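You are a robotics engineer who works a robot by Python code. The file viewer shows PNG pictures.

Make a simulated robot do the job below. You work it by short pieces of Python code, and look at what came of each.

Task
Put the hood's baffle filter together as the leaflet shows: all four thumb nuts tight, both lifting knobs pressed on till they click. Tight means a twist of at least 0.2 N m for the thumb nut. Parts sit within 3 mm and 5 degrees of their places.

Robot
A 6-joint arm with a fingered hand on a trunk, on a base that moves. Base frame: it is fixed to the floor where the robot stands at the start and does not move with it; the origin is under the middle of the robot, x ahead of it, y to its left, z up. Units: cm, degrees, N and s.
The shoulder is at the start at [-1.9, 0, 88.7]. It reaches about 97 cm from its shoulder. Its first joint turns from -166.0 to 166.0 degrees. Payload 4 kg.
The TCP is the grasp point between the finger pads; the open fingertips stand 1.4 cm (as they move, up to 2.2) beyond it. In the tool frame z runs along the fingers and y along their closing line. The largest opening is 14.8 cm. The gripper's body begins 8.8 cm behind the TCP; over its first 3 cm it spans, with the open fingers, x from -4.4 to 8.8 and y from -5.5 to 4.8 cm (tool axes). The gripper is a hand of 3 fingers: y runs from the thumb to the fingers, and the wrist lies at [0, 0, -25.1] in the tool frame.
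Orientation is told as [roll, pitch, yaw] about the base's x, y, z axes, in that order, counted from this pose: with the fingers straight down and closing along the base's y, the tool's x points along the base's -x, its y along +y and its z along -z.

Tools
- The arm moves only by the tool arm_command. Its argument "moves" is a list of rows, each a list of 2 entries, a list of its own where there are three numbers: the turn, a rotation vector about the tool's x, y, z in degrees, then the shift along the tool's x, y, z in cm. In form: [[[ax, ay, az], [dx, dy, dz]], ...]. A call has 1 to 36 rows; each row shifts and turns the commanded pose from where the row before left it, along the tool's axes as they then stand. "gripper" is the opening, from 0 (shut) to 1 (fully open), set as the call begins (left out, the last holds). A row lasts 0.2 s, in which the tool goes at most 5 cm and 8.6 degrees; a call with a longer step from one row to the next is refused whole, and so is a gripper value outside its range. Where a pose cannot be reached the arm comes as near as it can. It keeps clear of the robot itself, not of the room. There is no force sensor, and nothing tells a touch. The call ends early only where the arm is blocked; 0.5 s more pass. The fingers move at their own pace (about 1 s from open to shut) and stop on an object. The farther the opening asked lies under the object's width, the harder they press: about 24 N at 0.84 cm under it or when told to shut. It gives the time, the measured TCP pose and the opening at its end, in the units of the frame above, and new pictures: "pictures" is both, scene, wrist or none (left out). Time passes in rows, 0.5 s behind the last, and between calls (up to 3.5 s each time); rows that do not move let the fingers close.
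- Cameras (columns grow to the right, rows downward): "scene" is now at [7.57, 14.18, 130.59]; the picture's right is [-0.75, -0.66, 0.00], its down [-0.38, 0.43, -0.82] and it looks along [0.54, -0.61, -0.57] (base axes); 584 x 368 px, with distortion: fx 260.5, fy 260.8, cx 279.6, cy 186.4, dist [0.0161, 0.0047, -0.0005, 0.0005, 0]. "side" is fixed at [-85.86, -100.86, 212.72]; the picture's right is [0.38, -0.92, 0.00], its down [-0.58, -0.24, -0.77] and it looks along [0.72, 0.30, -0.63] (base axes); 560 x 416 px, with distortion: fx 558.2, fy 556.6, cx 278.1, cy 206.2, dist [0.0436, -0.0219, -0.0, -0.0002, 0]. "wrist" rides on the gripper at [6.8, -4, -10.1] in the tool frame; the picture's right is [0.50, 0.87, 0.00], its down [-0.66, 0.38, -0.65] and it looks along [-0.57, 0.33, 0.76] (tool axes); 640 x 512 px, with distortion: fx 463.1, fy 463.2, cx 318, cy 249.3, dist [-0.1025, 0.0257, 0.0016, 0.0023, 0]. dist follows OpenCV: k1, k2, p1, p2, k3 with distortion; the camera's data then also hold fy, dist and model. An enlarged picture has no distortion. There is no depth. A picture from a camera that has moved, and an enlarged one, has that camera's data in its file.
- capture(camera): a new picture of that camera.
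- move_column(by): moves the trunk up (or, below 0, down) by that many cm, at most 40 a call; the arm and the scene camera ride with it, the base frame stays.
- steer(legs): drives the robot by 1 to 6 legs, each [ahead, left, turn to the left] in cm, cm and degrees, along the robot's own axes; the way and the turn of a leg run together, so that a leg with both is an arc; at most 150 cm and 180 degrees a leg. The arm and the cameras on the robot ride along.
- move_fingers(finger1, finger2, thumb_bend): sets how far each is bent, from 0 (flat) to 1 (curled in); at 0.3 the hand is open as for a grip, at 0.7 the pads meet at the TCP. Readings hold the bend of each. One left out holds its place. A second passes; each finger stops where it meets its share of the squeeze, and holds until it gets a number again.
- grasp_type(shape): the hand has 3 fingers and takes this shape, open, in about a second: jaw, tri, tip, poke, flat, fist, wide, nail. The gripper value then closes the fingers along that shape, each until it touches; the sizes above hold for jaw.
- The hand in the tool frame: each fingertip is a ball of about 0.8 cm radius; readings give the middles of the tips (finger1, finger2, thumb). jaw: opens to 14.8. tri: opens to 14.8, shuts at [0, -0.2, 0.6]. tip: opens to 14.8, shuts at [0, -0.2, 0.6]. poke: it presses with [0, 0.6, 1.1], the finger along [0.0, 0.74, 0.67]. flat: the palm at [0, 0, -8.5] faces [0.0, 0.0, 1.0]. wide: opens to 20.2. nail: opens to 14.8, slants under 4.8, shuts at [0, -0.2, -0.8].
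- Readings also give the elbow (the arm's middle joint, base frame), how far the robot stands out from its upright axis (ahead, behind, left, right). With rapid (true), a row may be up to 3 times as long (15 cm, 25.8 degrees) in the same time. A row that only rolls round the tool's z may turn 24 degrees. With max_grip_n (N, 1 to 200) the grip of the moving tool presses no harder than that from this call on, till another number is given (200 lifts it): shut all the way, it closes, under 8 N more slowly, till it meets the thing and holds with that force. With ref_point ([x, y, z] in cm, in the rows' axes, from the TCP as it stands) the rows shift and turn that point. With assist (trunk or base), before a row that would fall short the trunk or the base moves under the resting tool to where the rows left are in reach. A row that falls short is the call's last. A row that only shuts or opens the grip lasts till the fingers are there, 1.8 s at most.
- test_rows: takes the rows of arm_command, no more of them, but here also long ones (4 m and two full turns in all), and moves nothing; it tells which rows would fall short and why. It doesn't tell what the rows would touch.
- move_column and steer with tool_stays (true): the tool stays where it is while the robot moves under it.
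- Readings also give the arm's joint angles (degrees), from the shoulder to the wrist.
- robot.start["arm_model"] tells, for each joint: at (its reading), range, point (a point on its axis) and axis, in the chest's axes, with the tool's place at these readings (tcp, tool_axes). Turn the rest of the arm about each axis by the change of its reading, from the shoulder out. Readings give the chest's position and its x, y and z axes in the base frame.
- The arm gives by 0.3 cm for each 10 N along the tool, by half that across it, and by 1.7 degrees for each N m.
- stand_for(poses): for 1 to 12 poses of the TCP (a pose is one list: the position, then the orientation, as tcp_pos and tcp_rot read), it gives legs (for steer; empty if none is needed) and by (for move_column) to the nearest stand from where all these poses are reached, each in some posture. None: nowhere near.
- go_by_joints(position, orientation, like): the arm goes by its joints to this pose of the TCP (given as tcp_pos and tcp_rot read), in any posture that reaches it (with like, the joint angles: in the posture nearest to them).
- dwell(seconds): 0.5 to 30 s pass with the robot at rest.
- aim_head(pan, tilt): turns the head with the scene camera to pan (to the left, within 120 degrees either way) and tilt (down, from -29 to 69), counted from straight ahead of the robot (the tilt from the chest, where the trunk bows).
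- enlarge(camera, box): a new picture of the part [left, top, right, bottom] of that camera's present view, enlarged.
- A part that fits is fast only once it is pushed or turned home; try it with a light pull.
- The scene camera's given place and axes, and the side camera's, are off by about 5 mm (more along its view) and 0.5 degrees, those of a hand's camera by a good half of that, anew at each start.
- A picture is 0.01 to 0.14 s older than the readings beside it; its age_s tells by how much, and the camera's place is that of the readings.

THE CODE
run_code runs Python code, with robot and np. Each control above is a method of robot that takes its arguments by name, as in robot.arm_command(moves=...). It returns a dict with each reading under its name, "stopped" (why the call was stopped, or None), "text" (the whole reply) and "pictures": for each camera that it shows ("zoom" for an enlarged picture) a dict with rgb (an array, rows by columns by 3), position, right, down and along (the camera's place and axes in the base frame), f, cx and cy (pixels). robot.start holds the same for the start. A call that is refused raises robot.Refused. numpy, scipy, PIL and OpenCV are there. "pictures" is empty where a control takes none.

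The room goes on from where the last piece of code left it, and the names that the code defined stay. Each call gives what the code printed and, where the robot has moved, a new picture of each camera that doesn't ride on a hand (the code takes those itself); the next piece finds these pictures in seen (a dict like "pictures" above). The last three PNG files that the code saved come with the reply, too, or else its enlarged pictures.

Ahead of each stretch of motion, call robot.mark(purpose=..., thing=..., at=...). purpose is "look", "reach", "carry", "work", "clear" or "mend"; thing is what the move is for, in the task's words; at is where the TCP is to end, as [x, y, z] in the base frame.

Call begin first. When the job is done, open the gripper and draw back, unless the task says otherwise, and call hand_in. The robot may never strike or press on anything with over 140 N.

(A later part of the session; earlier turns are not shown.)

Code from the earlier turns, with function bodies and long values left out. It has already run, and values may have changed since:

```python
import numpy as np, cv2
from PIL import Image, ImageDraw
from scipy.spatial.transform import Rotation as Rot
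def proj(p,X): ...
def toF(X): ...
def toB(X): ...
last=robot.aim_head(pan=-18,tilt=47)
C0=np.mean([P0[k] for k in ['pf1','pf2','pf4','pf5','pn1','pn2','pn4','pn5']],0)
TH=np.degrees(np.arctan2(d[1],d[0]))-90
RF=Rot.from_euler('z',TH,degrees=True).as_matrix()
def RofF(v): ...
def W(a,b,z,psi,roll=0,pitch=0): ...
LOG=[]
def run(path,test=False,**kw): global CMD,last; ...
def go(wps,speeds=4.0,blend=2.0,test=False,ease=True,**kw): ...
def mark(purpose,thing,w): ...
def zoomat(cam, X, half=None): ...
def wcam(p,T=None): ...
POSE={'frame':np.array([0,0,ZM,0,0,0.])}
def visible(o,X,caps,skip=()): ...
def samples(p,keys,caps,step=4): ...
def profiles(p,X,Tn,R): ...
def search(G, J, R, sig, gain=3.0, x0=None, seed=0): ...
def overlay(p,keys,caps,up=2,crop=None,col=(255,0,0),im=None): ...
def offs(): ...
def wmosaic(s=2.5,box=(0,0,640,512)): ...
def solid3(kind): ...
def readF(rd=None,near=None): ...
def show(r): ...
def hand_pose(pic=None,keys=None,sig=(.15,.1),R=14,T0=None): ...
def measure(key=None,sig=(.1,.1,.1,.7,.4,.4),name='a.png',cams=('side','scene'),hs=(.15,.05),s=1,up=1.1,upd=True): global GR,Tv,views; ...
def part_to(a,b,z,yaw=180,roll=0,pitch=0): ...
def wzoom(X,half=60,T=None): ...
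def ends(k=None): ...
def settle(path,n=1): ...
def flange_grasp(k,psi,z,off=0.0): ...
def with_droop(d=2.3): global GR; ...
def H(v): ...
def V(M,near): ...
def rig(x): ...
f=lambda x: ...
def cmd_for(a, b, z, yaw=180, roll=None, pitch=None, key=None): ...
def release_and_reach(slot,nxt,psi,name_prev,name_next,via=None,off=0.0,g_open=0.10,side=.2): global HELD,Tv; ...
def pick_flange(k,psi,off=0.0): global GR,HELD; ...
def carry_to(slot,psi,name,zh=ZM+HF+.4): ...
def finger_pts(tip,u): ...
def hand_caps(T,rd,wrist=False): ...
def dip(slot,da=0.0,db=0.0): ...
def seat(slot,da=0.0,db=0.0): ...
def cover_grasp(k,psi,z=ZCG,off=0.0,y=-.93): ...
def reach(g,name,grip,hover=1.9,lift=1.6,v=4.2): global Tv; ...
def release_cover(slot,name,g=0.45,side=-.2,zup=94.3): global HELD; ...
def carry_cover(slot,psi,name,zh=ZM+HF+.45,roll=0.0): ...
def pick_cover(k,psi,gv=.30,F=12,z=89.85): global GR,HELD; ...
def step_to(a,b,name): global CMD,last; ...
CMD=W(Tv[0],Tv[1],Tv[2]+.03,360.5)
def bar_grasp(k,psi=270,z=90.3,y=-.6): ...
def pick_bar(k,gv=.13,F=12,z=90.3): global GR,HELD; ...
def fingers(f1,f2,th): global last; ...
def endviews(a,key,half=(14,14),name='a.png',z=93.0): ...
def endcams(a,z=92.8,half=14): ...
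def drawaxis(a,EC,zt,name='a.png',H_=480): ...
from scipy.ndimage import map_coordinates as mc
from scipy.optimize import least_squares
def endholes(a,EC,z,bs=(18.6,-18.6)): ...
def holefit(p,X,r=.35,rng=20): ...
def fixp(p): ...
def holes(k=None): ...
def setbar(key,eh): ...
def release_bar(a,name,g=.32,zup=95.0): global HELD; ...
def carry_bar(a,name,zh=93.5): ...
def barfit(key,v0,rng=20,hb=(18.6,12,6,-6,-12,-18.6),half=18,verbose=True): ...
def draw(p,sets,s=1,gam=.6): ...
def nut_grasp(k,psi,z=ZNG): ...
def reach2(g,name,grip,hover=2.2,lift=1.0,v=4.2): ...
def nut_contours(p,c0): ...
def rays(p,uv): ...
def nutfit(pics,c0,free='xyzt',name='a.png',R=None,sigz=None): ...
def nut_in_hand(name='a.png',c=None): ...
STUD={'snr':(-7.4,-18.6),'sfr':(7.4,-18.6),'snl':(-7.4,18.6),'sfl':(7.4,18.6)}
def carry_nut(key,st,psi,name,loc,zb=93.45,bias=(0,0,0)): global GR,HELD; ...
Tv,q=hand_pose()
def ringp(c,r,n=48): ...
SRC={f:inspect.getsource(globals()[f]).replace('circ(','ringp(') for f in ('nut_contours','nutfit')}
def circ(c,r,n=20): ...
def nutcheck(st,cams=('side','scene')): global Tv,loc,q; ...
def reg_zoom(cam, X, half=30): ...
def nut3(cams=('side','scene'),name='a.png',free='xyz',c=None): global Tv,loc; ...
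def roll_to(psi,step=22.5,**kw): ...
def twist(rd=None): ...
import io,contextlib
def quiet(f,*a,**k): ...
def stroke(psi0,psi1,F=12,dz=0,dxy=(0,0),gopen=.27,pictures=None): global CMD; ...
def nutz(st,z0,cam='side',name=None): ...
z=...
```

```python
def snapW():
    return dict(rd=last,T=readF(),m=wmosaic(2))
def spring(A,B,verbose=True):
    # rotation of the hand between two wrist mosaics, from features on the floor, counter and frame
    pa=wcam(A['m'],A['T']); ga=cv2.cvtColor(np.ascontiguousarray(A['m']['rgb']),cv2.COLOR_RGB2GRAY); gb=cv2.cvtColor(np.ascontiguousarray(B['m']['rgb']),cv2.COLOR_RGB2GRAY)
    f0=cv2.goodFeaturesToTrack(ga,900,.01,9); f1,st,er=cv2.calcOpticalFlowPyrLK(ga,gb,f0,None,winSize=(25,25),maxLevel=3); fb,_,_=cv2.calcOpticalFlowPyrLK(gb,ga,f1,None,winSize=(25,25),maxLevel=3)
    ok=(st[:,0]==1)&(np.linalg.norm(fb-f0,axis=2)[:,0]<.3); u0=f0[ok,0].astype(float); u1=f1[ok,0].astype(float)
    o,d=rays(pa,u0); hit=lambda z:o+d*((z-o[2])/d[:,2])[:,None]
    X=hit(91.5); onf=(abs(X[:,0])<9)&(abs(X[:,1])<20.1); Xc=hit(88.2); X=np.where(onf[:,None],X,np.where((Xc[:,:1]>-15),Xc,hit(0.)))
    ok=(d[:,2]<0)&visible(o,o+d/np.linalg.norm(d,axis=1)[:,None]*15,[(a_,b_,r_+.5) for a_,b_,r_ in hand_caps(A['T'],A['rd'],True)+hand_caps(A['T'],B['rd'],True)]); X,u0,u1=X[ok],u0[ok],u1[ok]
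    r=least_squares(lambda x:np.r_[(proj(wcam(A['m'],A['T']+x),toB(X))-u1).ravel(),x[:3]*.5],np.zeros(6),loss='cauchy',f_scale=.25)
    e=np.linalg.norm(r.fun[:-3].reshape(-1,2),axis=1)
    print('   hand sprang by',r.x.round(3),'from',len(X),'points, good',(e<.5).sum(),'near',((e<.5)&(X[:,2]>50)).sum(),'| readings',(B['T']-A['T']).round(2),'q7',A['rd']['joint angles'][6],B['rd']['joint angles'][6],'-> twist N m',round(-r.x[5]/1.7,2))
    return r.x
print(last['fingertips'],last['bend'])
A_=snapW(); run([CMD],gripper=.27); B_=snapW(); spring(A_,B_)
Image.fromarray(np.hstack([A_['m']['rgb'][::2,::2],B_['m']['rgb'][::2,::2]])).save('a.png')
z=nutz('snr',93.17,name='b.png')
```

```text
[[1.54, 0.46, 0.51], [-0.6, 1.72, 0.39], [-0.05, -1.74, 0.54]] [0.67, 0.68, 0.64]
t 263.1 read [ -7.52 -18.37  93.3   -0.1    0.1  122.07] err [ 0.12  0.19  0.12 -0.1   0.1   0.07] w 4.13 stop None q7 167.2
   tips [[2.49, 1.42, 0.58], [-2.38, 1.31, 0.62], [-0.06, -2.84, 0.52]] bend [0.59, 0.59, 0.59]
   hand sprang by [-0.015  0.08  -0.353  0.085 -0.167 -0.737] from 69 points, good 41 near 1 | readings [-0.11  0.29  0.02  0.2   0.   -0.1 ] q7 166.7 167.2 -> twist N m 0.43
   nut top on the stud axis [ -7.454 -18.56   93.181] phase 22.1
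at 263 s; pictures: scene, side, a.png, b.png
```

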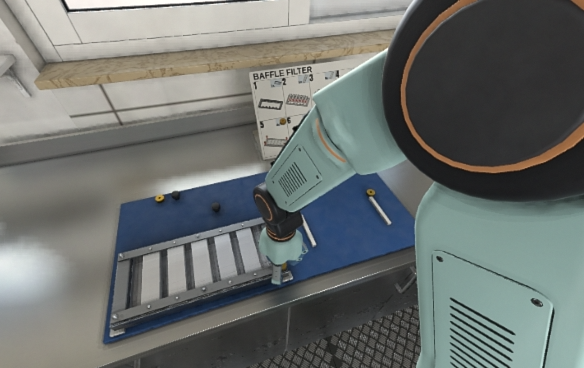

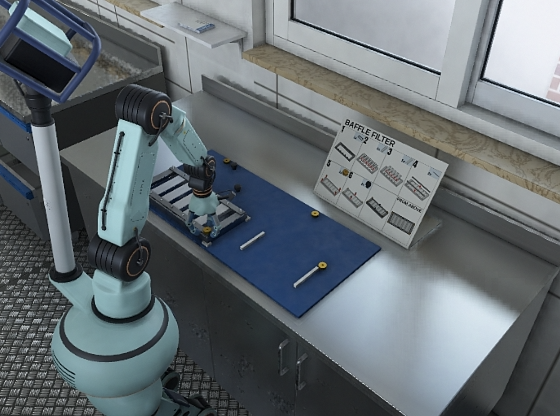

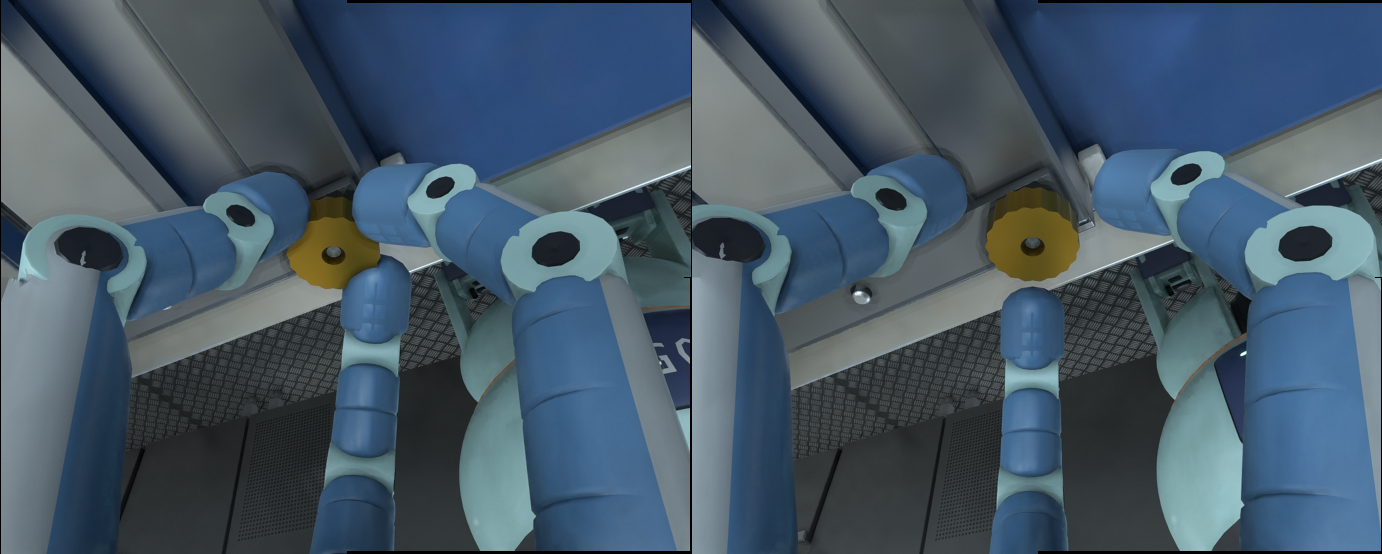

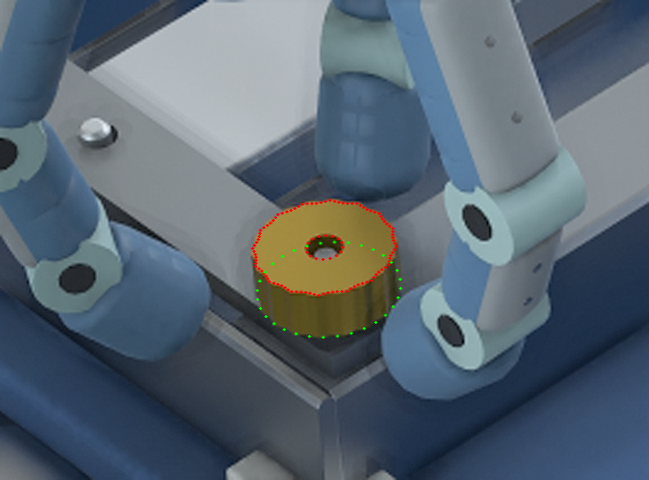

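```python
from scipy.ndimage import gaussian_filter
def spring(A,B,show_=False):
    pa=wcam(A['m'],A['T']); G=[gaussian_filter(S['m']['rgb'].astype(float).mean(2),1.2) for S in (A,B)]
    G=[(g-gaussian_filter(g,8)) for g in G]; gy,gx=np.gradient(G[0]); mag=np.hypot(gx,gy)
    blk=cv2.dilate((A['m']['rgb'].sum(2)==0).astype(np.uint8),np.ones((41,41)))>0; mag[blk]=0; mag[:20]=mag[-20:]=0; mag[:,:20]=mag[:,-20:]=0
    v,u=np.nonzero(mag>1.2); k=np.random.RandomState(0).permutation(len(u))[:40000]; u0=np.c_[u[k],v[k]].astype(float)
    o,d=rays(pa,u0); hit=lambda z:o+d*((z-o[2])/d[:,2])[:,None]
    X=hit(91.3); onf=(abs(X[:,0])<9.2)&(abs(X[:,1])<20.3); Xc=hit(88.2); X=np.where(onf[:,None],X,np.where((Xc[:,:1]>-15.3),Xc,hit(0.)))
    caps=[(a_,b_,r_+.45) for a_,b_,r_ in hand_caps(A['T'],A['rd'],True)+hand_caps(A['T'],B['rd'],True)]+[(A['T'][:3]-[0,0,1],A['T'][:3],1.7)]
    keep=dict(POSE); POSE.clear(); ok=(d[:,2]<-.15*np.linalg.norm(d,axis=1))&visible(o,o+d/np.linalg.norm(d,axis=1)[:,None]*15,caps); POSE.update(keep)
    X,u0=X[ok],u0[ok]; near=X[:,2]>50; i0=mc(G[0],u0.T[::-1],order=1); w=np.where(near,1,min(1,np.sqrt(near.sum()/max(1,(~near).sum()))))
    best=None
    for x0 in (B['T']-A['T'],np.r_[(B['T']-A['T'])[:5],-.6]):
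        x=x0
        for sg in (3,1.5,0):
            g0,g1=[gaussian_filter(g,sg) if sg else g for g in G]; i0=mc(g0,u0.T[::-1],order=1)
            r=least_squares(lambda x:(mc(g1,proj(wcam(A['m'],A['T']+x),toB(X)).T[::-1],order=1,mode='nearest')-i0)*w,x,loss='soft_l1',f_scale=1.,diff_step=None,x_scale=.1,jac='3-point'); x=r.x
        if best is None or r.cost<best.cost: best=r
    x=best.x
    print('   hand sprang by',x.round(3),'near',near.sum(),'far',(~near).sum(),'rms',np.sqrt(np.mean(best.fun**2)).round(2),'of',np.sqrt(np.mean((i0*w)**2)).round(2),'| readings',(B['T']-A['T']).round(2),'-> twist N m',round(-x[5]/1.7,2))
    if show_:
        im=A['m']['rgb'].copy(); im[u0[:,1].astype(int),u0[:,0].astype(int)]=np.where(near[:,None],[255,0,0],[0,255,0]); Image.fromarray(im).save('a.png')
    return x
spring(A_,B_,True); print(A_['rd']['joint angles'],B_['rd']['joint angles'],A_['rd']['tcp_rot'],B_['rd']['tcp_rot'],A_['rd']['robot x, y, heading'],B_['rd']['robot x, y, heading'])
```

```text
hand sprang by [-0.154  0.33   0.021 -0.01  -0.046 -0.668] near 4996 far 5404 rms 5.48 of 11.4 | readings [-0.11  0.29  0.02  0.2   0.   -0.1 ] -> twist N m 0.39
[-15.0, 12.8, 0.0, 131.6, -4.3, 28.2, 166.7] [-15.3, 12.7, 0.0, 131.5, -4.1, 28.4, 167.2] [-0.3, 0.1, 101.0] [-0.1, 0.1, 100.9] [-3.74, -23.89, -20.6] [-3.74, -23.89, -20.6]
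at 263 s; pictures: a.png
```

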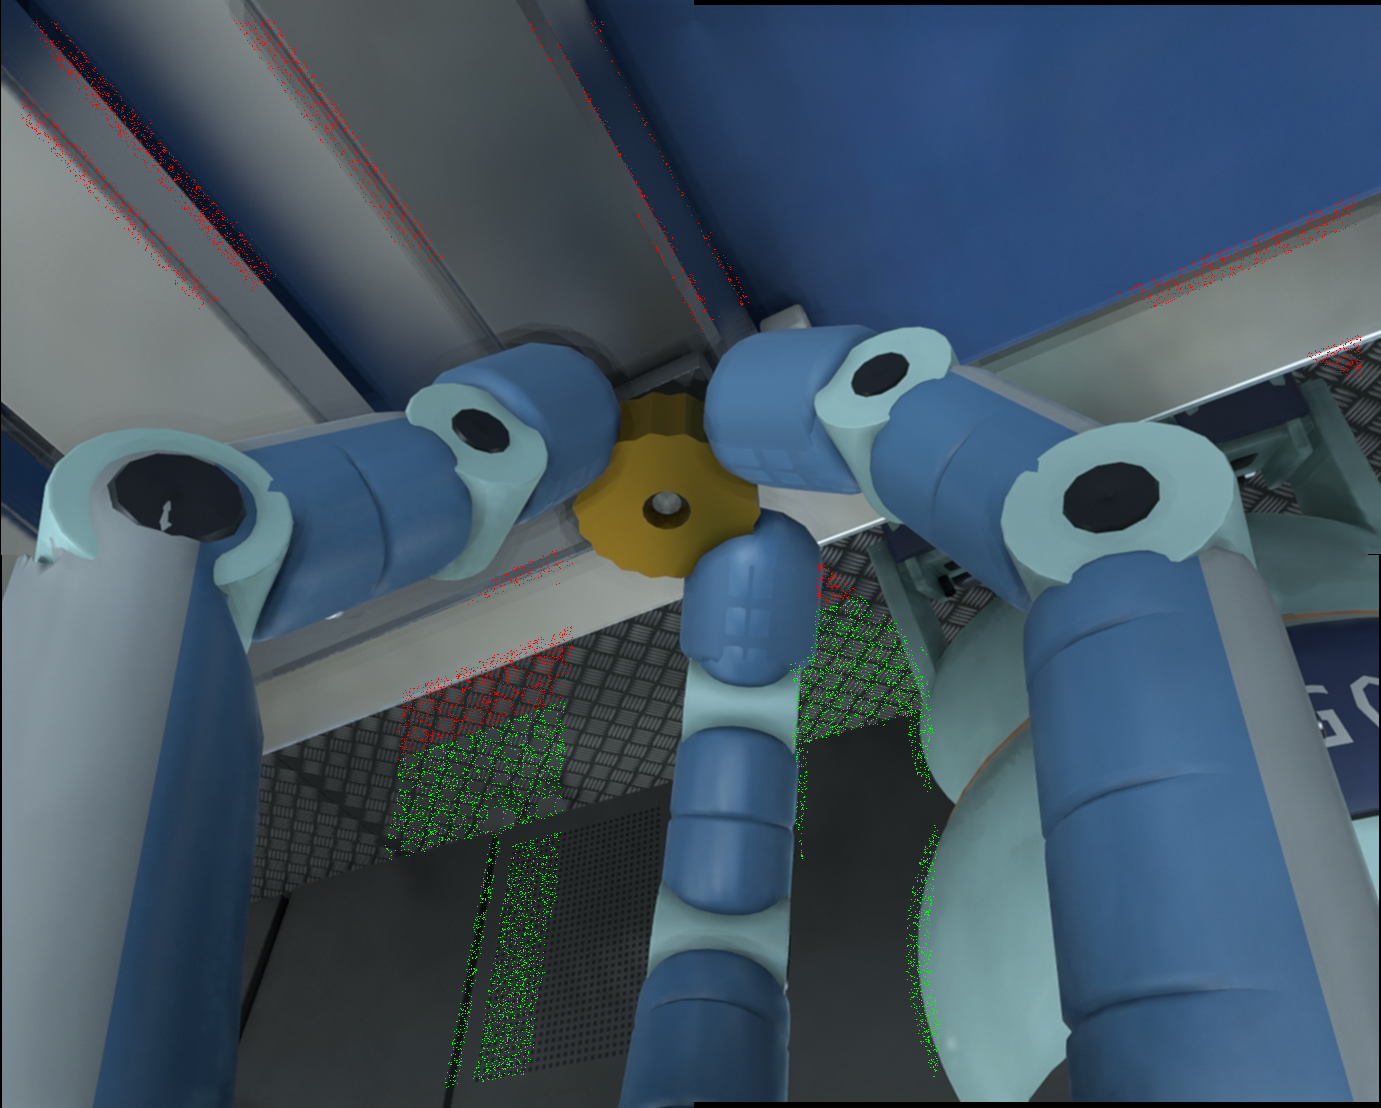

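```python
def nutphase(st,z0,T=None):
    a,b=STUD[st]; c=np.array([a,b,z0]); p=zoomat('side',c,9); x=quiet(nutfit,[p],c,name=None,free='xy')
    rim=nut_contours(p,x[:3])[0]; o,d=rays(p,rim); P=(o+d*((x[2]-o[2])/d[:,2])[:,None]-x[:3])[:,:2]; r=np.hypot(*P.T); ph=np.arctan2(P[:,1],P[:,0]); ok=abs(r-1.245)<.07
    M=np.c_[np.ones(len(r)),np.cos(ph),np.sin(ph),np.cos(2*ph),np.sin(2*ph)]
    out=[]
    for n in (16,18,20):
        k,*_=np.linalg.lstsq(np.c_[M,np.cos(n*ph),np.sin(n*ph)][ok],r[ok],rcond=None); out.append((n,round(np.hypot(*k[-2:]),4),round(np.degrees(np.arctan2(k[-1],k[-2]))/n%(360/n),1)))
    print('   flutes (n, depth, phase)',out,ok.sum()); return out
nutphase('snr',93.17)
stroke(185,122,F=18,pictures='wrist')
print(last['fingertips']); A_=snapW(); nutphase('snr',93.17)
mark('clear','first thumb nut',CMD+[0,0,3,0,0,0])
run([CMD],gripper=.32); B_=snapW(); spring(A_,B_); nutphase('snr',93.17); z=nutz('snr',93.17,name='b.png')
```

```text
flutes (n, depth, phase) [(16, np.float64(0.0025), np.float64(13.1)), (18, np.float64(0.0236), np.float64(1.6)), (20, np.float64(0.0035), np.float64(9.6))] 183
t 267.1 err [ 0.27 -0.02  0.1   0.   -0.1  -0.03] w 1.92 twist [-36.4 -18.5   1.8] -17.7 tips z [0.44 0.46 0.47] q7 166.5
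[[1.6, -0.18, 0.44], [-1.24, 1.4, 0.46], [0.05, -1.55, 0.47]]
   flutes (n, depth, phase) [(16, np.float64(0.0051), np.float64(15.7)), (18, np.float64(0.0242), np.float64(1.2)), (20, np.float64(0.0158), np.float64(9.3))] 91
t 268.5 read [ -7.6  -18.59  93.36   0.1   -0.1  121.97] err [ 0.04 -0.04  0.18  0.1  -0.1  -0.03] w 4.77 stop None q7 166.7
   tips [[2.79, 1.58, 0.59], [-2.78, 1.62, 0.57], [0.04, -3.32, 0.58]] bend [0.57, 0.57, 0.57]
   hand sprang by [-0.193  0.053  0.069  0.139 -0.025 -0.162] near 4853 far 4887 rms 5.56 of 10.68 | readings [-0.23 -0.01  0.08  0.1   0.    0.  ] -> twist N m 0.1
   flutes (n, depth, phase) [(16, np.float64(0.0009), np.float64(1.9)), (18, np.float64(0.0227), np.float64(1.4)), (20, np.float64(0.0006), np.float64(15.7))] 214
   nut top on the stud axis [ -7.453 -18.56   93.184] phase 0.7
at 269 s; pictures: scene, side, b.png
```

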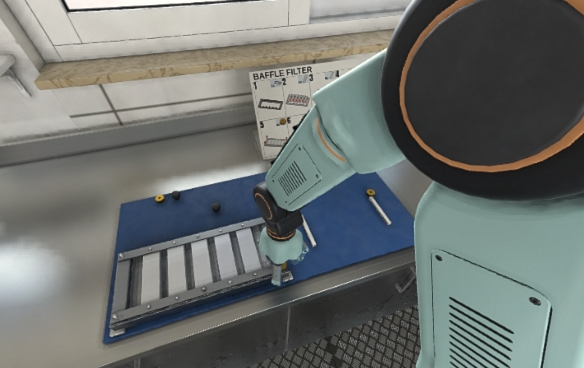

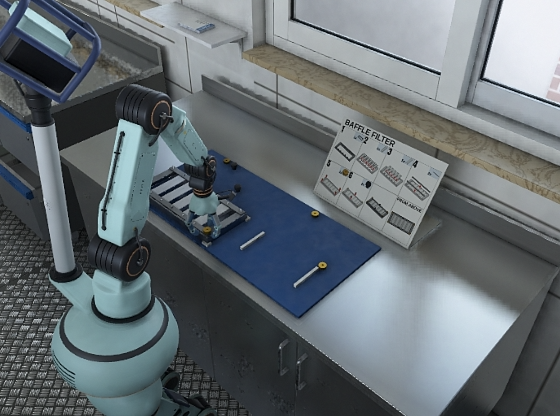

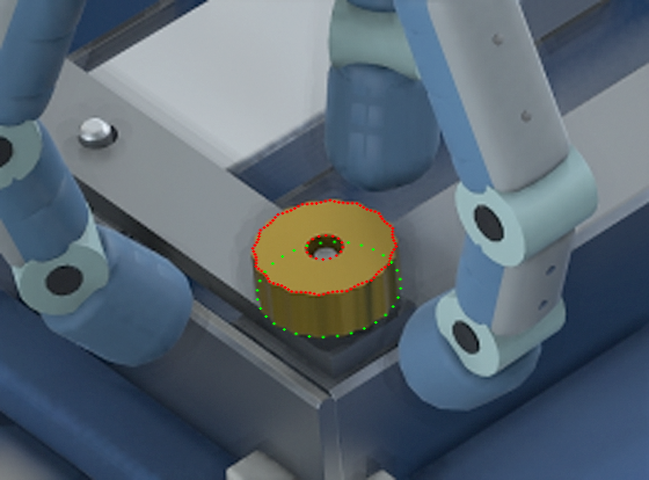

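```python
def undist(rd):
    p=rd['pictures']['wrist']; K=np.array([[463.1,0,318],[0,463.2,249.3],[0,0,1]]); D_=np.array([-0.1025,0.0257,0.0016,0.0023,0])
    q={k:v for k,v in p.items() if k in('position','right','down','along')}; q.update(rgb=cv2.undistort(p['rgb'],K,D_),f=463.1,cx=318.,cy=249.3)
    return dict(rd=rd,T=readF(rd),m=q)
L_=[(c,rd) for c,rd in LOG if rd['t']>225 and 'wrist' in rd['pictures']]
print([(rd['t'],c.round(2).tolist()) for c,rd in L_])
def align(A,B,sc=1.0):
    pa=wcam(A['m'],A['T']); G=[gaussian_filter(S['m']['rgb'].astype(float).mean(2),.8) for S in (A,B)]
    G=[(g-gaussian_filter(g,6)) for g in G]; gy,gx=np.gradient(G[0]); mag=np.hypot(gx,gy); mag[:12]=mag[-12:]=0; mag[:,:12]=mag[:,-12:]=0
    v,u=np.nonzero(mag>1.0); u0=np.c_[u,v].astype(float)
    o,d=rays(pa,u0); hit=lambda z:o+d*((z-o[2])/d[:,2])[:,None]
    X=hit(91.3); onf=(abs(X[:,0])<9.2)&(abs(X[:,1])<20.3); Xc=hit(88.2); X=np.where(onf[:,None],X,np.where((Xc[:,:1]>-12.2),Xc,hit(0.)))
    caps=[(a_,b_,r_+.3) for a_,b_,r_ in hand_caps(A['T'],A['rd'],True)+hand_caps(A['T'],B['rd'],True)]+[(A['T'][:3]-[0,0,1],A['T'][:3],1.7)]
    keep=dict(POSE); POSE.clear(); ok=(d[:,2]<-.15*np.linalg.norm(d,axis=1))&visible(o,o+d/np.linalg.norm(d,axis=1)[:,None]*15,caps); POSE.update(keep)
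    ok&=~((X[:,2]<50)&(u0[:,0]>300))
    X,u0=X[ok],u0[ok]; near=X[:,2]>50
    x=B['T']-A['T']
    for sg in (2,1,0):
        g0,g1=[gaussian_filter(g,sg) if sg else g for g in G]; i0=mc(g0,u0.T[::-1],order=1)
        r=least_squares(lambda x:(mc(g1,proj(wcam(A['m'],A['T']+x),toB(X)).T[::-1],order=1,mode='nearest')-i0),x,loss='soft_l1',f_scale=1.,x_scale=.1,jac='3-point'); x=r.x
    return x,near.sum(),(~near).sum(),np.sqrt(np.mean(r.fun**2))/np.sqrt(np.mean(i0**2))
S_=[undist(rd) for c,rd in L_]
for s_ in S_:
    x,n1,n2,rr=align(S_[2],s_); print(s_['rd']['t'],x.round(2),n1,n2,round(rr,2),'read',(s_['T']-S_[2]['T']).round(2),s_['rd']['joint angles'])
```

```text
[(225.8, [-7.57, -18.55, 93.35, 0.0, 0.0, 122.0]), (243.0, [-7.64, -18.55, 93.26, 0.0, 0.0, 122.0]), (252.6, [-7.64, -18.55, 93.18, 0.0, 0.0, 122.0]), (261.8, [-7.64, -18.55, 93.18, 0.0, 0.0, 122.0]), (267.1, [-7.64, -18.55, 93.18, 0.0, 0.0, 122.0])]
225.8 [ 0.    0.1   0.36  0.18 -0.55  0.28] 15925 10466 0.46 read [0.09 0.02 0.36 0.2  0.1  0.2 ] [-15.2, 12.5, 0.0, 131.0, -4.1, 29.4, 166.8]
243.0 [-0.12  0.05  0.08  0.27 -0.27 -0.03] 15627 10467 0.34 read [-0.01  0.04 -0.11  0.2   0.1  -0.1 ] [-15.2, 13.0, 0.0, 131.3, -4.1, 28.8, 167.2]
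252.6 [0. 0. 0. 0. 0. 0.] 16126 10482 0.0 read [0. 0. 0. 0. 0. 0.] [-15.0, 12.9, 0.0, 131.5, -4.0, 28.5, 166.7]
261.8 [ 0.02 -0.17  0.06 -0.12  0.08  0.57] 15937 10343 0.23 read [ 0.09 -0.14 -0.01 -0.2   0.1   0.2 ] [-15.0, 12.8, 0.0, 131.6, -4.3, 28.2, 166.7]
267.1 [ 0.08  0.03  0.04 -0.02 -0.03  0.21] 15958 10337 0.42 read [ 0.13 -0.06 -0.01  0.1  -0.1   0.  ] [-15.0, 13.0, 0.0, 131.1, -3.9, 28.8, 166.5]
at 269 s; pictures: none, as the robot has not moved
```

```python
def nutphase(st,z0,cam='side'):
    a,b=STUD[st]; c=np.array([a,b,z0]); p=zoomat(cam,c,9); x=quiet(nutfit,[p],c,name=None,free='xy')
    rim=nut_contours(p,x[:3])[0]; o,d=rays(p,rim); P=(o+d*((x[2]-o[2])/d[:,2])[:,None]-x[:3])[:,:2]; r=np.hypot(*P.T); ph=np.arctan2(P[:,1],P[:,0]); ok=abs(r-1.245)<.07
    M=np.c_[np.ones(len(r)),np.cos(ph),np.sin(ph),np.cos(2*ph),np.sin(2*ph)]; n=18
    k,*_=np.linalg.lstsq(np.c_[M,np.cos(n*ph),np.sin(n*ph)][ok],r[ok],rcond=None); ph0=np.degrees(np.arctan2(k[-1],k[-2]))/n%20
    print('   flute phase',round(ph0,1),'depth',round(np.hypot(*k[-2:]),4),ok.sum()); return ph0
exec(SRC['nutfit'].replace('np.sin(8*','np.sin(9*').replace('22.5,4.5','20,4').replace('%22.5','%20'),globals())
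mark('work','first thumb nut',CMD)
stroke(232,192,F=24,gopen=.3,pictures='wrist'); print(last['fingertips'],last['bend']); nutphase('snr',93.17); nutz('snr',93.17); I1=last['pictures']['wrist']['rgb']
Image.fromarray(I1).save('a.png')
```

```text
t 272.5 err [ 0.39 -0.03 -0.03  0.2   0.2  -0.23] w 1.9 twist [-21.6 -21.8   0.7] -14.2 tips z [0.48 0.44 0.5 ] q7 97.4
[[1.43, 0.21, 0.48], [-1.08, 1.37, 0.44], [0.02, -1.73, 0.5]] [0.68, 0.65, 0.65]
   flute phase 1.2 depth 0.0209 57
   nut top on the stud axis [ -7.433 -18.575  93.156] phase 1.3
at 272 s; pictures: scene, side, a.png
```

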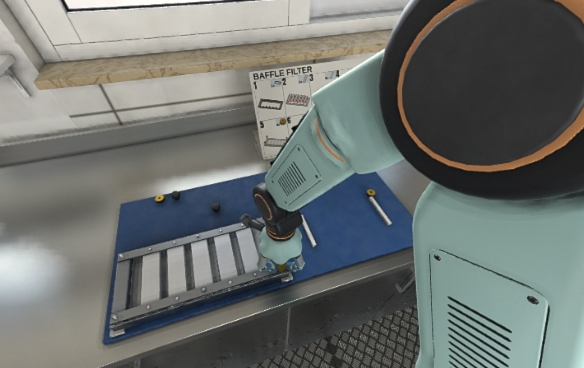

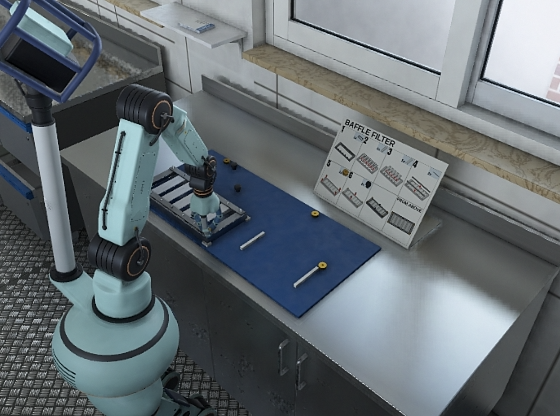

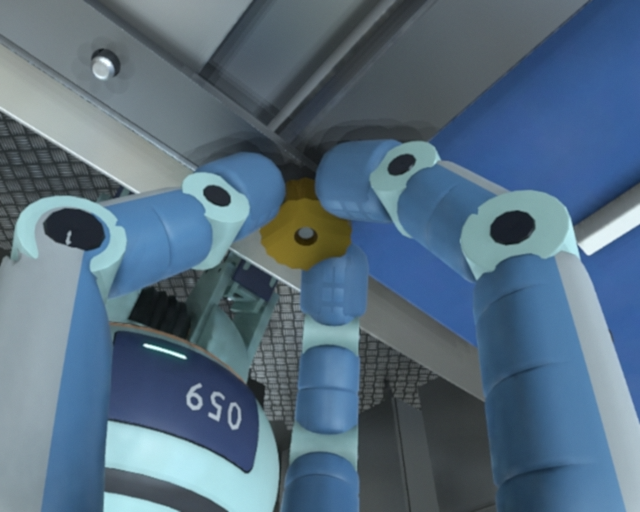

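```python
def rep():
    m=readF(); e=m-CMD; et=RofF(CMD).T@(e[:3]-[.12,.05,.1]); print('t',last['t'],'err',e.round(2),'in tool',et.round(2),'w',last['grip_width'],'twist',twist().round(1),last['fingertips'],last['bend'],'q7+psi',round(last['joint angles'][6]+CMD[5],1),last['joint angles'][0])
Ta=quiet(hand_pose)[0]; print((Ta-CMD).round(2))
quiet(roll_to,157,step=12,pictures='wrist'); rep(); I2=last['pictures']['wrist']['rgb']; Ta=quiet(hand_pose)[0]; print((Ta-CMD).round(2)); nutphase('snr',93.17); nutz('snr',93.17)
quiet(roll_to,122,step=12,pictures='wrist'); rep(); I3=last['pictures']['wrist']['rgb']; Ta=quiet(hand_pose)[0]; print((Ta-CMD).round(2)); nutphase('snr',93.17); nutz('snr',93.17)
print(align(S_[2],undist(last))[0].round(2)); A_=snapW()
Image.fromarray(np.hstack([I2,I3])).save('a.png')
```

```text
[ 0.52  0.   -0.13  0.3   0.16 -0.37]
t 273.8 err [ 0.7   0.04 -0.06 -0.1   0.4   0.07] in tool [ 0.54 -0.21  0.16] w 1.9 twist [-19.3 -48.3   2.5] [[1.11, 0.21, 0.38], [-0.38, 1.84, 0.31], [0.06, -1.35, 0.46]] [0.69, 0.68, 0.65] q7+psi 288.8 -15.2
[ 0.67  0.   -0.2  -0.11  0.42  0.25]
   flute phase 1.0 depth 0.0209 75
   nut top on the stud axis [ -7.449 -18.563  93.168] phase 2.1
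t 275.1 err [ 0.3  -0.15  0.19 -0.2   0.1  -0.33] in tool [ 0.26 -0.05 -0.09] w 1.01 twist [ -51.4 -122.2   -6.2] [[1.1, -0.43, 0.26], [0.57, 0.3, -0.04], [-0.08, -0.74, 0.11]] [0.71, 0.76, 0.67] q7+psi 289.4 -15.1
[ 0.4  -0.07  0.38 -0.35  0.18 -0.11]
   flute phase 5.3 depth 0.0067 51
   nut top on the stud axis [ -7.549 -18.49   93.245] phase 9.5
[-0.04  0.07 -0.73 -0.01 -0.75  0.21]
at 275 s; pictures: scene, side, a.png
```

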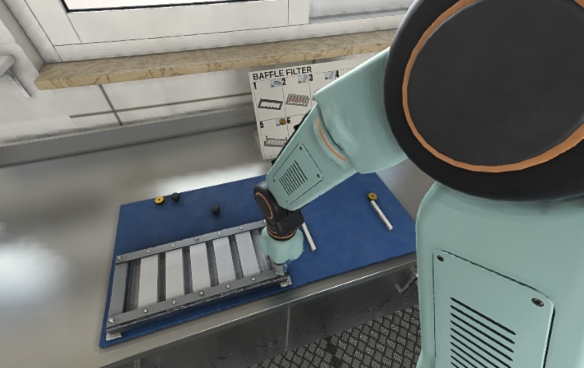

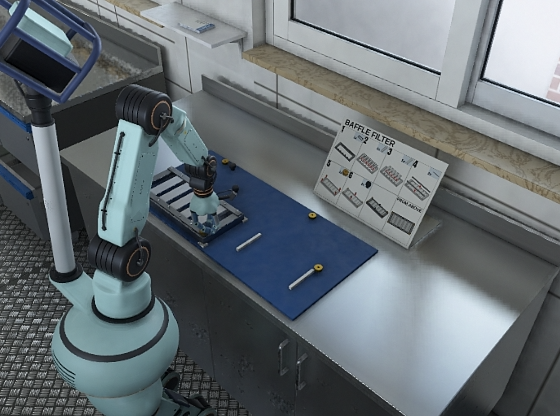

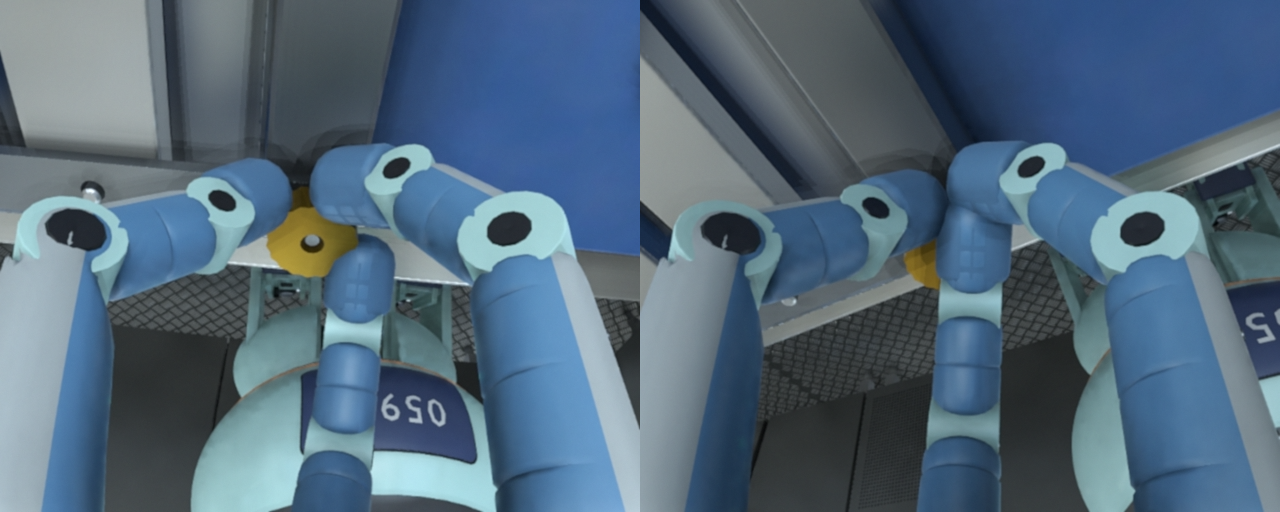

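```python
z1=zoomat('side',np.array([-7.4,-18.6,92]),20); z2=zoomat('scene',np.array([-7.4,-18.6,92]),24); z3=wzoom(np.array([-7.4,-18.6,93]),130,readF())
caps=hand_caps(readF(),last)
ims=[overlay(z1,list(POSE),caps,up=1),overlay(z2,list(POSE),caps,up=414/z2['rgb'].shape[0]),np.array(Image.fromarray(z3['rgb']).resize((518,414)))]
h=min(i.shape[0] for i in ims); Image.fromarray(np.hstack([i[:h] for i in ims])).save('a.png')
z4=zoomat('side',np.array([5,-10,90]),80); Image.fromarray(overlay(z4,list(POSE),caps,up=2)).save('b.png')
print(TH,C0,RF)
```

```text
-21.067069477116902 [ 43.93037655 -12.43679383   0.        ] [[ 0.93316029  0.35946054  0.        ]
 [-0.35946054  0.93316029 -0.        ]
 [-0.          0.          1.        ]]
at 275 s; pictures: a.png, b.png
```

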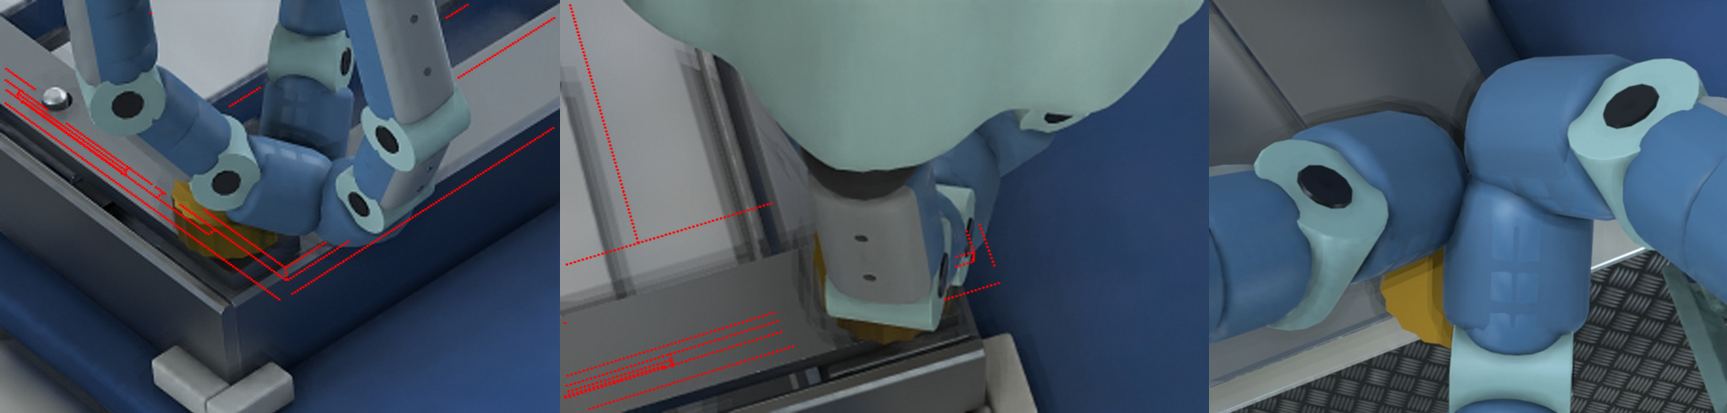

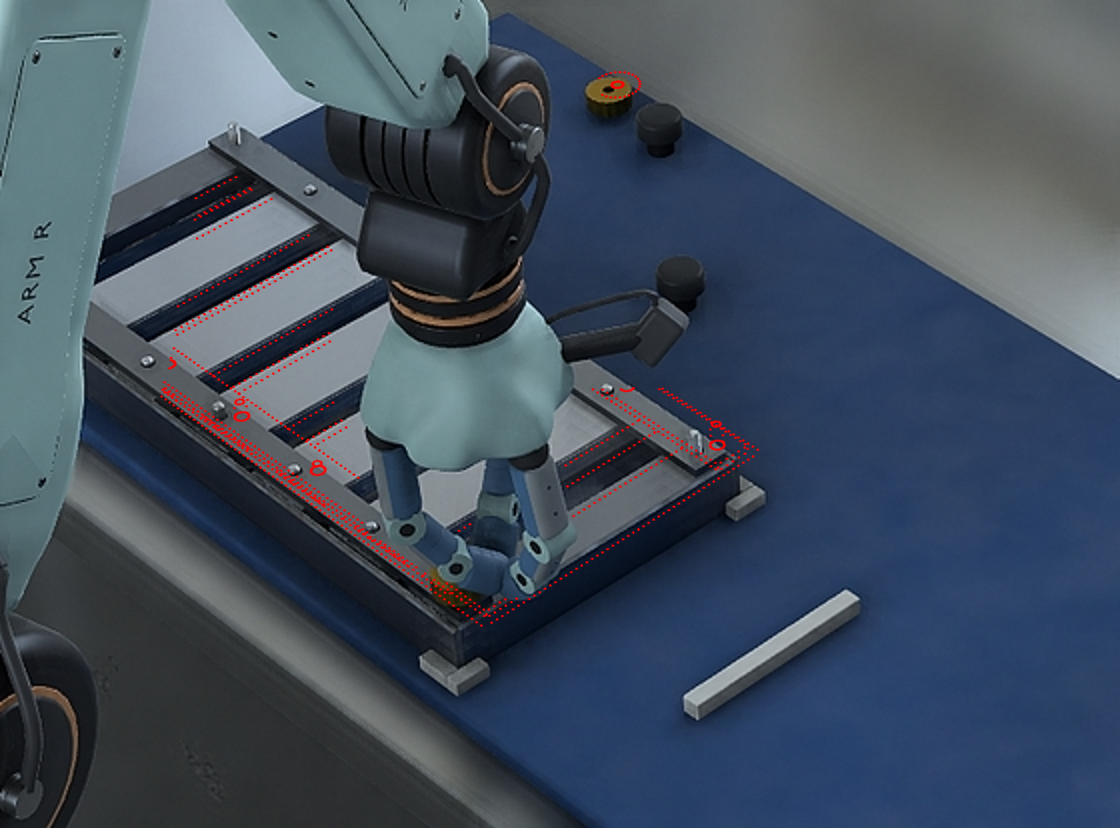

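```python
mark('mend','first thumb nut',CMD+[0,0,2,0,0,0])
c0=CMD.copy()
run([c0+[0,0,.5,0,0,0],c0+[0,0,1.2,0,0,0]],max_grip_n=12)
run([c0+[0,0,1.7,0,0,0],c0+[0,0,2.0,0,0,0]],gripper=.42,pictures='wrist')
ims=[]; ZS={}
for st,(a,b) in STUD.items():
    p=zoomat('side',np.array([a-1,b+.6,92.5]),20); ZS[st]=p; ims.append(draw(p,[(ringp([a,b,93.03],.19,12),(255,0,0))],s=1,gam=.8))
Image.fromarray(np.vstack([np.hstack(ims[:2]),np.hstack(ims[2:])])).save('a.png')
```

```text
t 276.0 read [ -7.36 -18.6   94.59  -0.1    0.2  121.87] err [ 0.28 -0.05  0.21 -0.1   0.2  -0.13] w 0.4 stop None q7 167.0
   tips [[0.88, -0.36, 0.54], [0.24, 0.38, 0.3], [-0.01, -0.97, 0.19]] bend [0.71, 0.74, 0.67]
t 276.8 read [ -7.5  -18.51  95.27  -0.2    0.2  121.97] err [ 0.14  0.05  0.09 -0.2   0.2  -0.03] w 6.08 stop None q7 166.9
   tips [[3.35, 1.81, 0.59], [-3.33, 1.89, 0.67], [0.01, -3.91, 0.6]] bend [0.53, 0.53, 0.53]
at 277 s; pictures: scene, side, a.png
```

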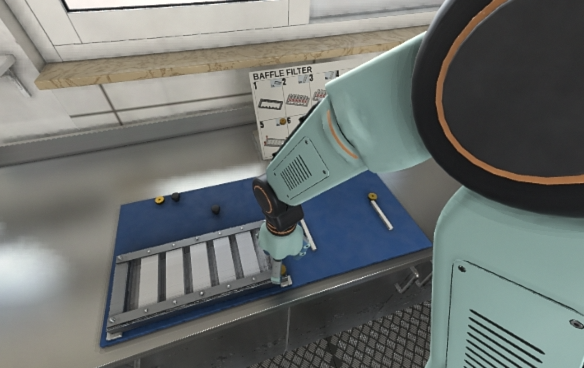

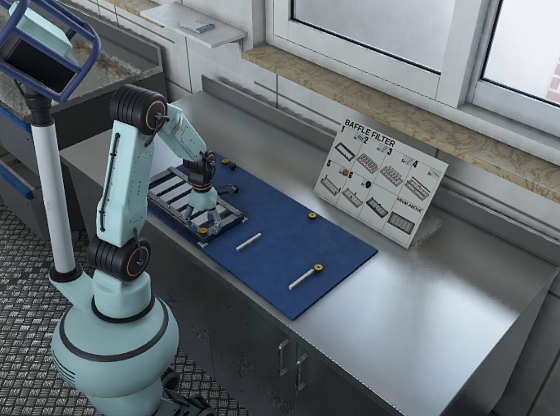

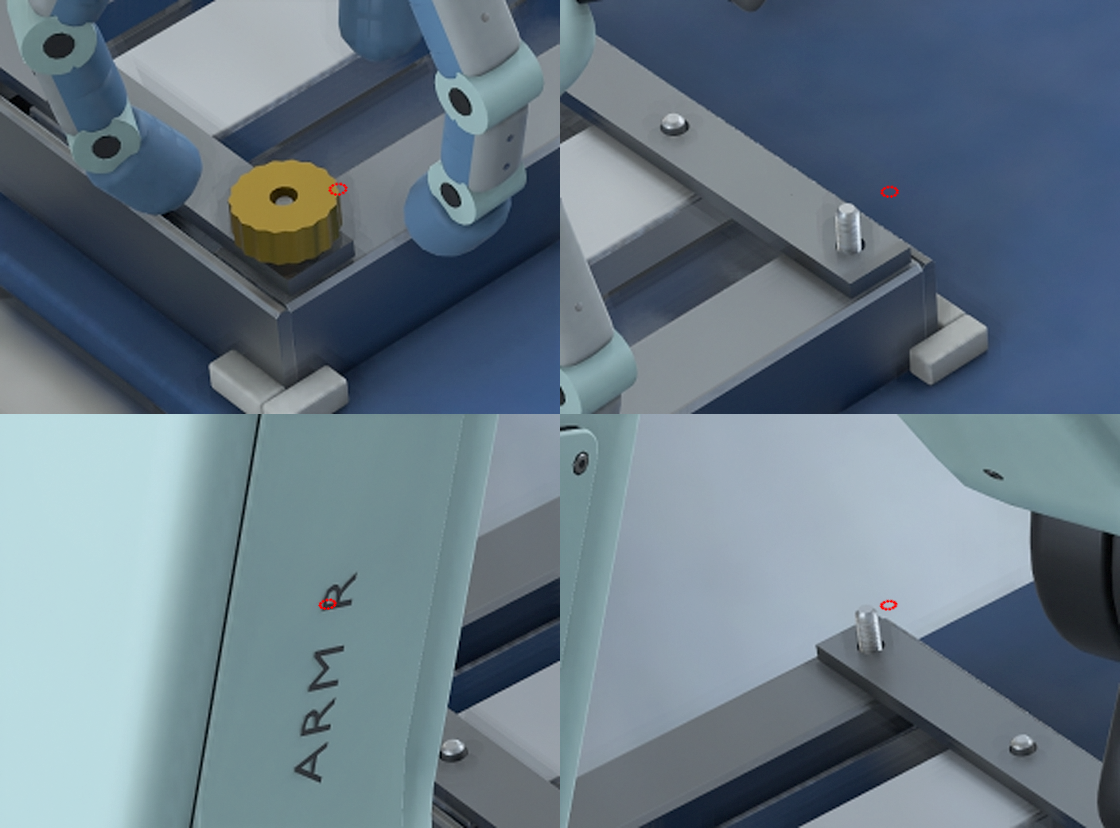

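```python
def shiftF(da,db,dth):
    # the frame has moved by (da,db,dth) in the present F axes: carry F along, keep the commanded pose where it is in the room
    global TH,RF,C0,CMD,Tv
    M=np.eye(4); M[:3,:3]=Rot.from_euler('z',dth,degrees=True).as_matrix(); M[:3,3]=[da,db,0]
    C0=toB([da,db,0]); TH=TH+dth; RF=Rot.from_euler('z',TH,degrees=True).as_matrix()
    CMD=V(np.linalg.inv(M)@H(CMD),CMD[5]); Tv=V(np.linalg.inv(M)@H(Tv),Tv[5])
def hitz(p,uv,z): o,d=rays(p,np.array([uv],float)); return (o+d*((z-o[2])/d[:,2])[:,None])[0]
P1=np.array([hitz(ZS['snr'],(283,195),93.17),hitz(ZS['sfr'],(288,208),93.03),hitz(ZS['sfl'],(306,195),93.03)]); P0_=np.array([STUD[k] for k in ('snr','sfr','sfl')]); print(P1.round(2))
r=least_squares(lambda x:(P0_@Rot.from_euler('z',x[2],degrees=True).as_matrix()[:2,:2].T+x[:2]-P1[:,:2]).ravel(),[0,0,0]); print(r.x.round(2),r.fun.round(2))
FOLD=(TH,C0.copy()); shiftF(*r.x)
ASM=lambda:[k for k in POSE if k[0] in 'fcb']
def refitF(cams=('side',),sig=(.1,.1,.2),pts=((0,-13,91),(0,0,91),(0,13,91)),name='a.png'):
    caps=hand_caps(readF(),last); Z=[zoomat(cam,np.array(X,float)) for cam in cams for X in pts]; tot=np.zeros(3)
    for it in range(2):
        Gs=[];Js=[]
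        for p in Z:
            X,Tn=samples(p,ASM(),caps)
            if len(X)<10: continue
            uv,n,G=profiles(p,X,Tn,10); D_=[np.array([.01,0,0]),np.array([0,.01,0]),np.cross([0,0,np.radians(.01)],X)]
            Js.append(np.stack([((proj(p,toB(X+d))-uv)*n).sum(1)/.01 for d in D_],1)); Gs.append(G)
        x,val=search(np.vstack(Gs),np.vstack(Js),10,np.array(sig)*(1 if it==0 else .4)); shiftF(*x); tot+=x
    print('   frame moved',tot.round(3),round(val,3),'TH',round(TH,2),'C0',C0.round(2))
    if name: Image.fromarray(np.hstack([overlay(p,ASM(),caps,up=1.1) for p in Z[:3]])).save(name)
refitF(); print(CMD.round(2)); Tv,q=hand_pose(keys=ASM())
nutz('snr',93.17); nutphase('snr',93.17)
```

```text
[[ -8.53 -17.97  93.17]
 [  6.25 -18.34  93.03]
 [  6.86  18.86  93.03]]
[-0.83  0.42 -1.  ] [-0.02 -0.07 -0.01  0.04  0.03  0.03]
   frame moved [0.08  0.039 0.066] 0.601 TH -22.0 C0 [ 43.4  -11.74   0.  ]
[ -6.58 -19.12  95.18   0.     0.   122.93]
   vision [ -6.29 -19.17  95.07  -0.34   0.26 122.88] -cmd [ 0.29 -0.04 -0.11 -0.34  0.26 -0.05] -read [ 0.15 -0.09 -0.2  -0.14  0.06 -0.02] 0.39 578
   nut top on the stud axis [ -7.463 -18.556  93.132] phase 21.6
   flute phase 1.5 depth 0.0236 228
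at 277 s; pictures: a.png
```

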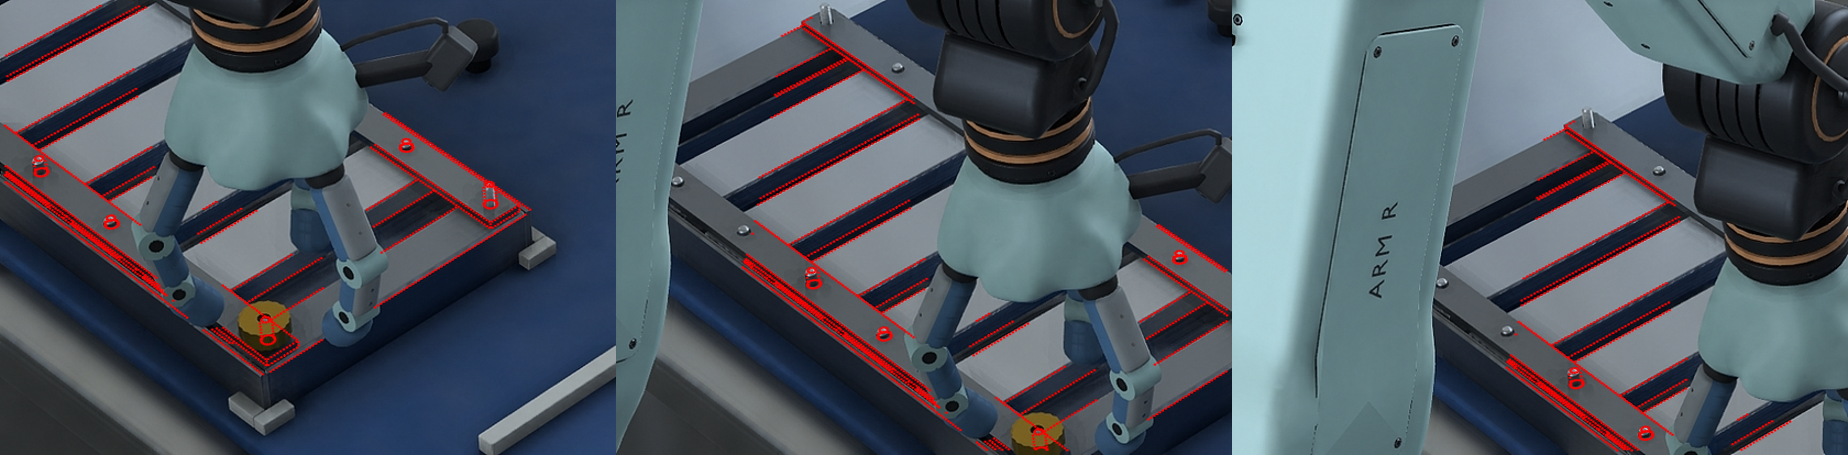

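```python
def jawpose(axis,psi,z,y=-1.1):
    v=W(axis[0],axis[1],z,psi); v[:3]-=RofF(v)@[0,y,0]; return v
AX=np.array([-7.45-.19,-18.57])
g=jawpose(AX,153,93.2); mark('mend','first thumb nut',g)
go([g+[0,0,1.3,0,0,0],g],[1.0,.7],blend=[.5,0],ease=False)
run([g],gripper=0.0,max_grip_n=20,pictures='wrist'); rep()
Tv,q=hand_pose(keys=ASM()); Image.fromarray(last['pictures']['wrist']['rgb']).save('a.png'); nutz('snr',93.13)
```

```text
t 278.4 read [ -8.   -19.38  93.41   0.     0.2  152.7 ] err [ 0.14  0.17  0.21  0.    0.2  -0.3 ] w 6.13 stop None q7 137.6
   tips [[3.35, 1.81, 0.59], [-3.48, 1.91, 0.6], [0.01, -3.91, 0.6]] bend [0.53, 0.53, 0.53]
t 280.5 read [ -8.08 -19.43  93.29   0.1    0.2  152.7 ] err [ 0.06  0.12  0.09  0.1   0.2  -0.3 ] w 2.41 stop None q7 137.6
   tips [[0.85, 0.63, 0.61], [-0.83, 0.5, 0.59], [0.07, -2.88, 0.49]] bend [0.69, 0.69, 0.58]
t 280.5 err [ 0.06  0.12  0.09  0.1   0.2  -0.3 ] in tool [-0.09 -0.04  0.01] w 2.41 twist [ 6.5 -1.1  1.4] [[0.85, 0.63, 0.61], [-0.83, 0.5, 0.59], [0.07, -2.88, 0.49]] [0.69, 0.69, 0.58] q7+psi 290.6 -15.3
   vision [ -7.85 -19.59  93.17  -0.04   0.15 152.93] -cmd [ 0.29 -0.04 -0.03 -0.04  0.15 -0.07] -read [ 0.23 -0.17 -0.12 -0.14 -0.05  0.23] 0.413 419
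   nut top on the stud axis [ -7.459 -18.559  93.12 ] phase 4.6
at 280 s; pictures: scene, side, a.png
```

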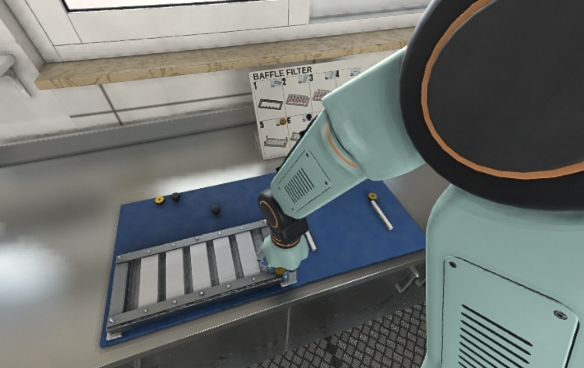

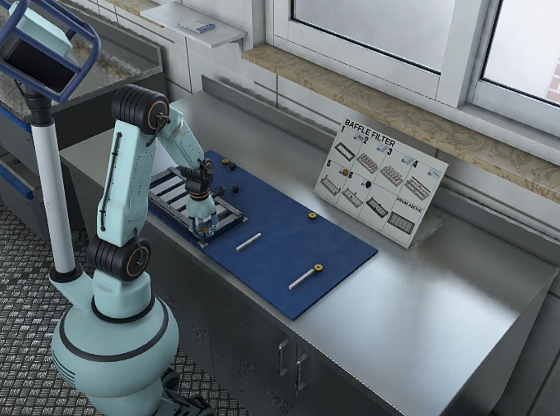

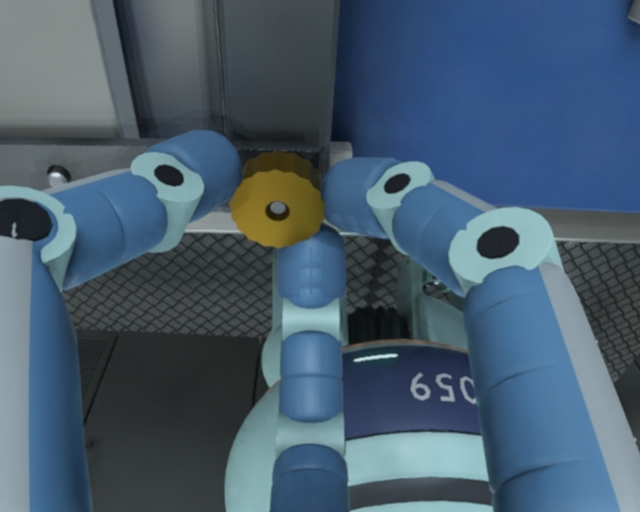

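```python
def jawturn(axis,psi1,step=6,y=-1.1,dz=0,**kw):
    n=int(np.ceil(abs(psi1-CMD[5])/step-1e-6)); return run(np.array([jawpose(axis,CMD[5]+(psi1-CMD[5])*t,CMD[2]+dz*t,y) for t in np.arange(1,n+1)/n]),**kw)
mark('work','first thumb nut',jawpose(AX,123,93.2))
quiet(jawturn,AX,137,pictures='wrist'); rep(); Tv,q=hand_pose(keys=ASM()); nutz('snr',93.13); nutphase('snr',93.13)
Image.fromarray(last['pictures']['wrist']['rgb']).save('a.png')
```

```text
t 281.6 err [ 0.19 -0.12  0.06 -0.1   0.1  -0.1 ] in tool [0.17 0.07 0.04] w 2.34 twist [  6.1 -37.7  -0.2] [[0.63, 0.46, 0.52], [-0.25, 0.61, 0.42], [-0.01, -2.77, 0.54]] [0.7, 0.71, 0.59] q7+psi 290.8 -15.5
   vision [ -8.03 -19.53  93.09  -0.11   0.15 136.95] -cmd [ 0.36 -0.16 -0.11 -0.11  0.15 -0.05] -read [ 0.17 -0.04 -0.17 -0.01  0.05  0.05] 0.403 289
   nut top on the stud axis [ -7.462 -18.556  93.123] phase 19.7
   flute phase 1.4 depth 0.0238 109
at 282 s; pictures: scene, side, a.png
```

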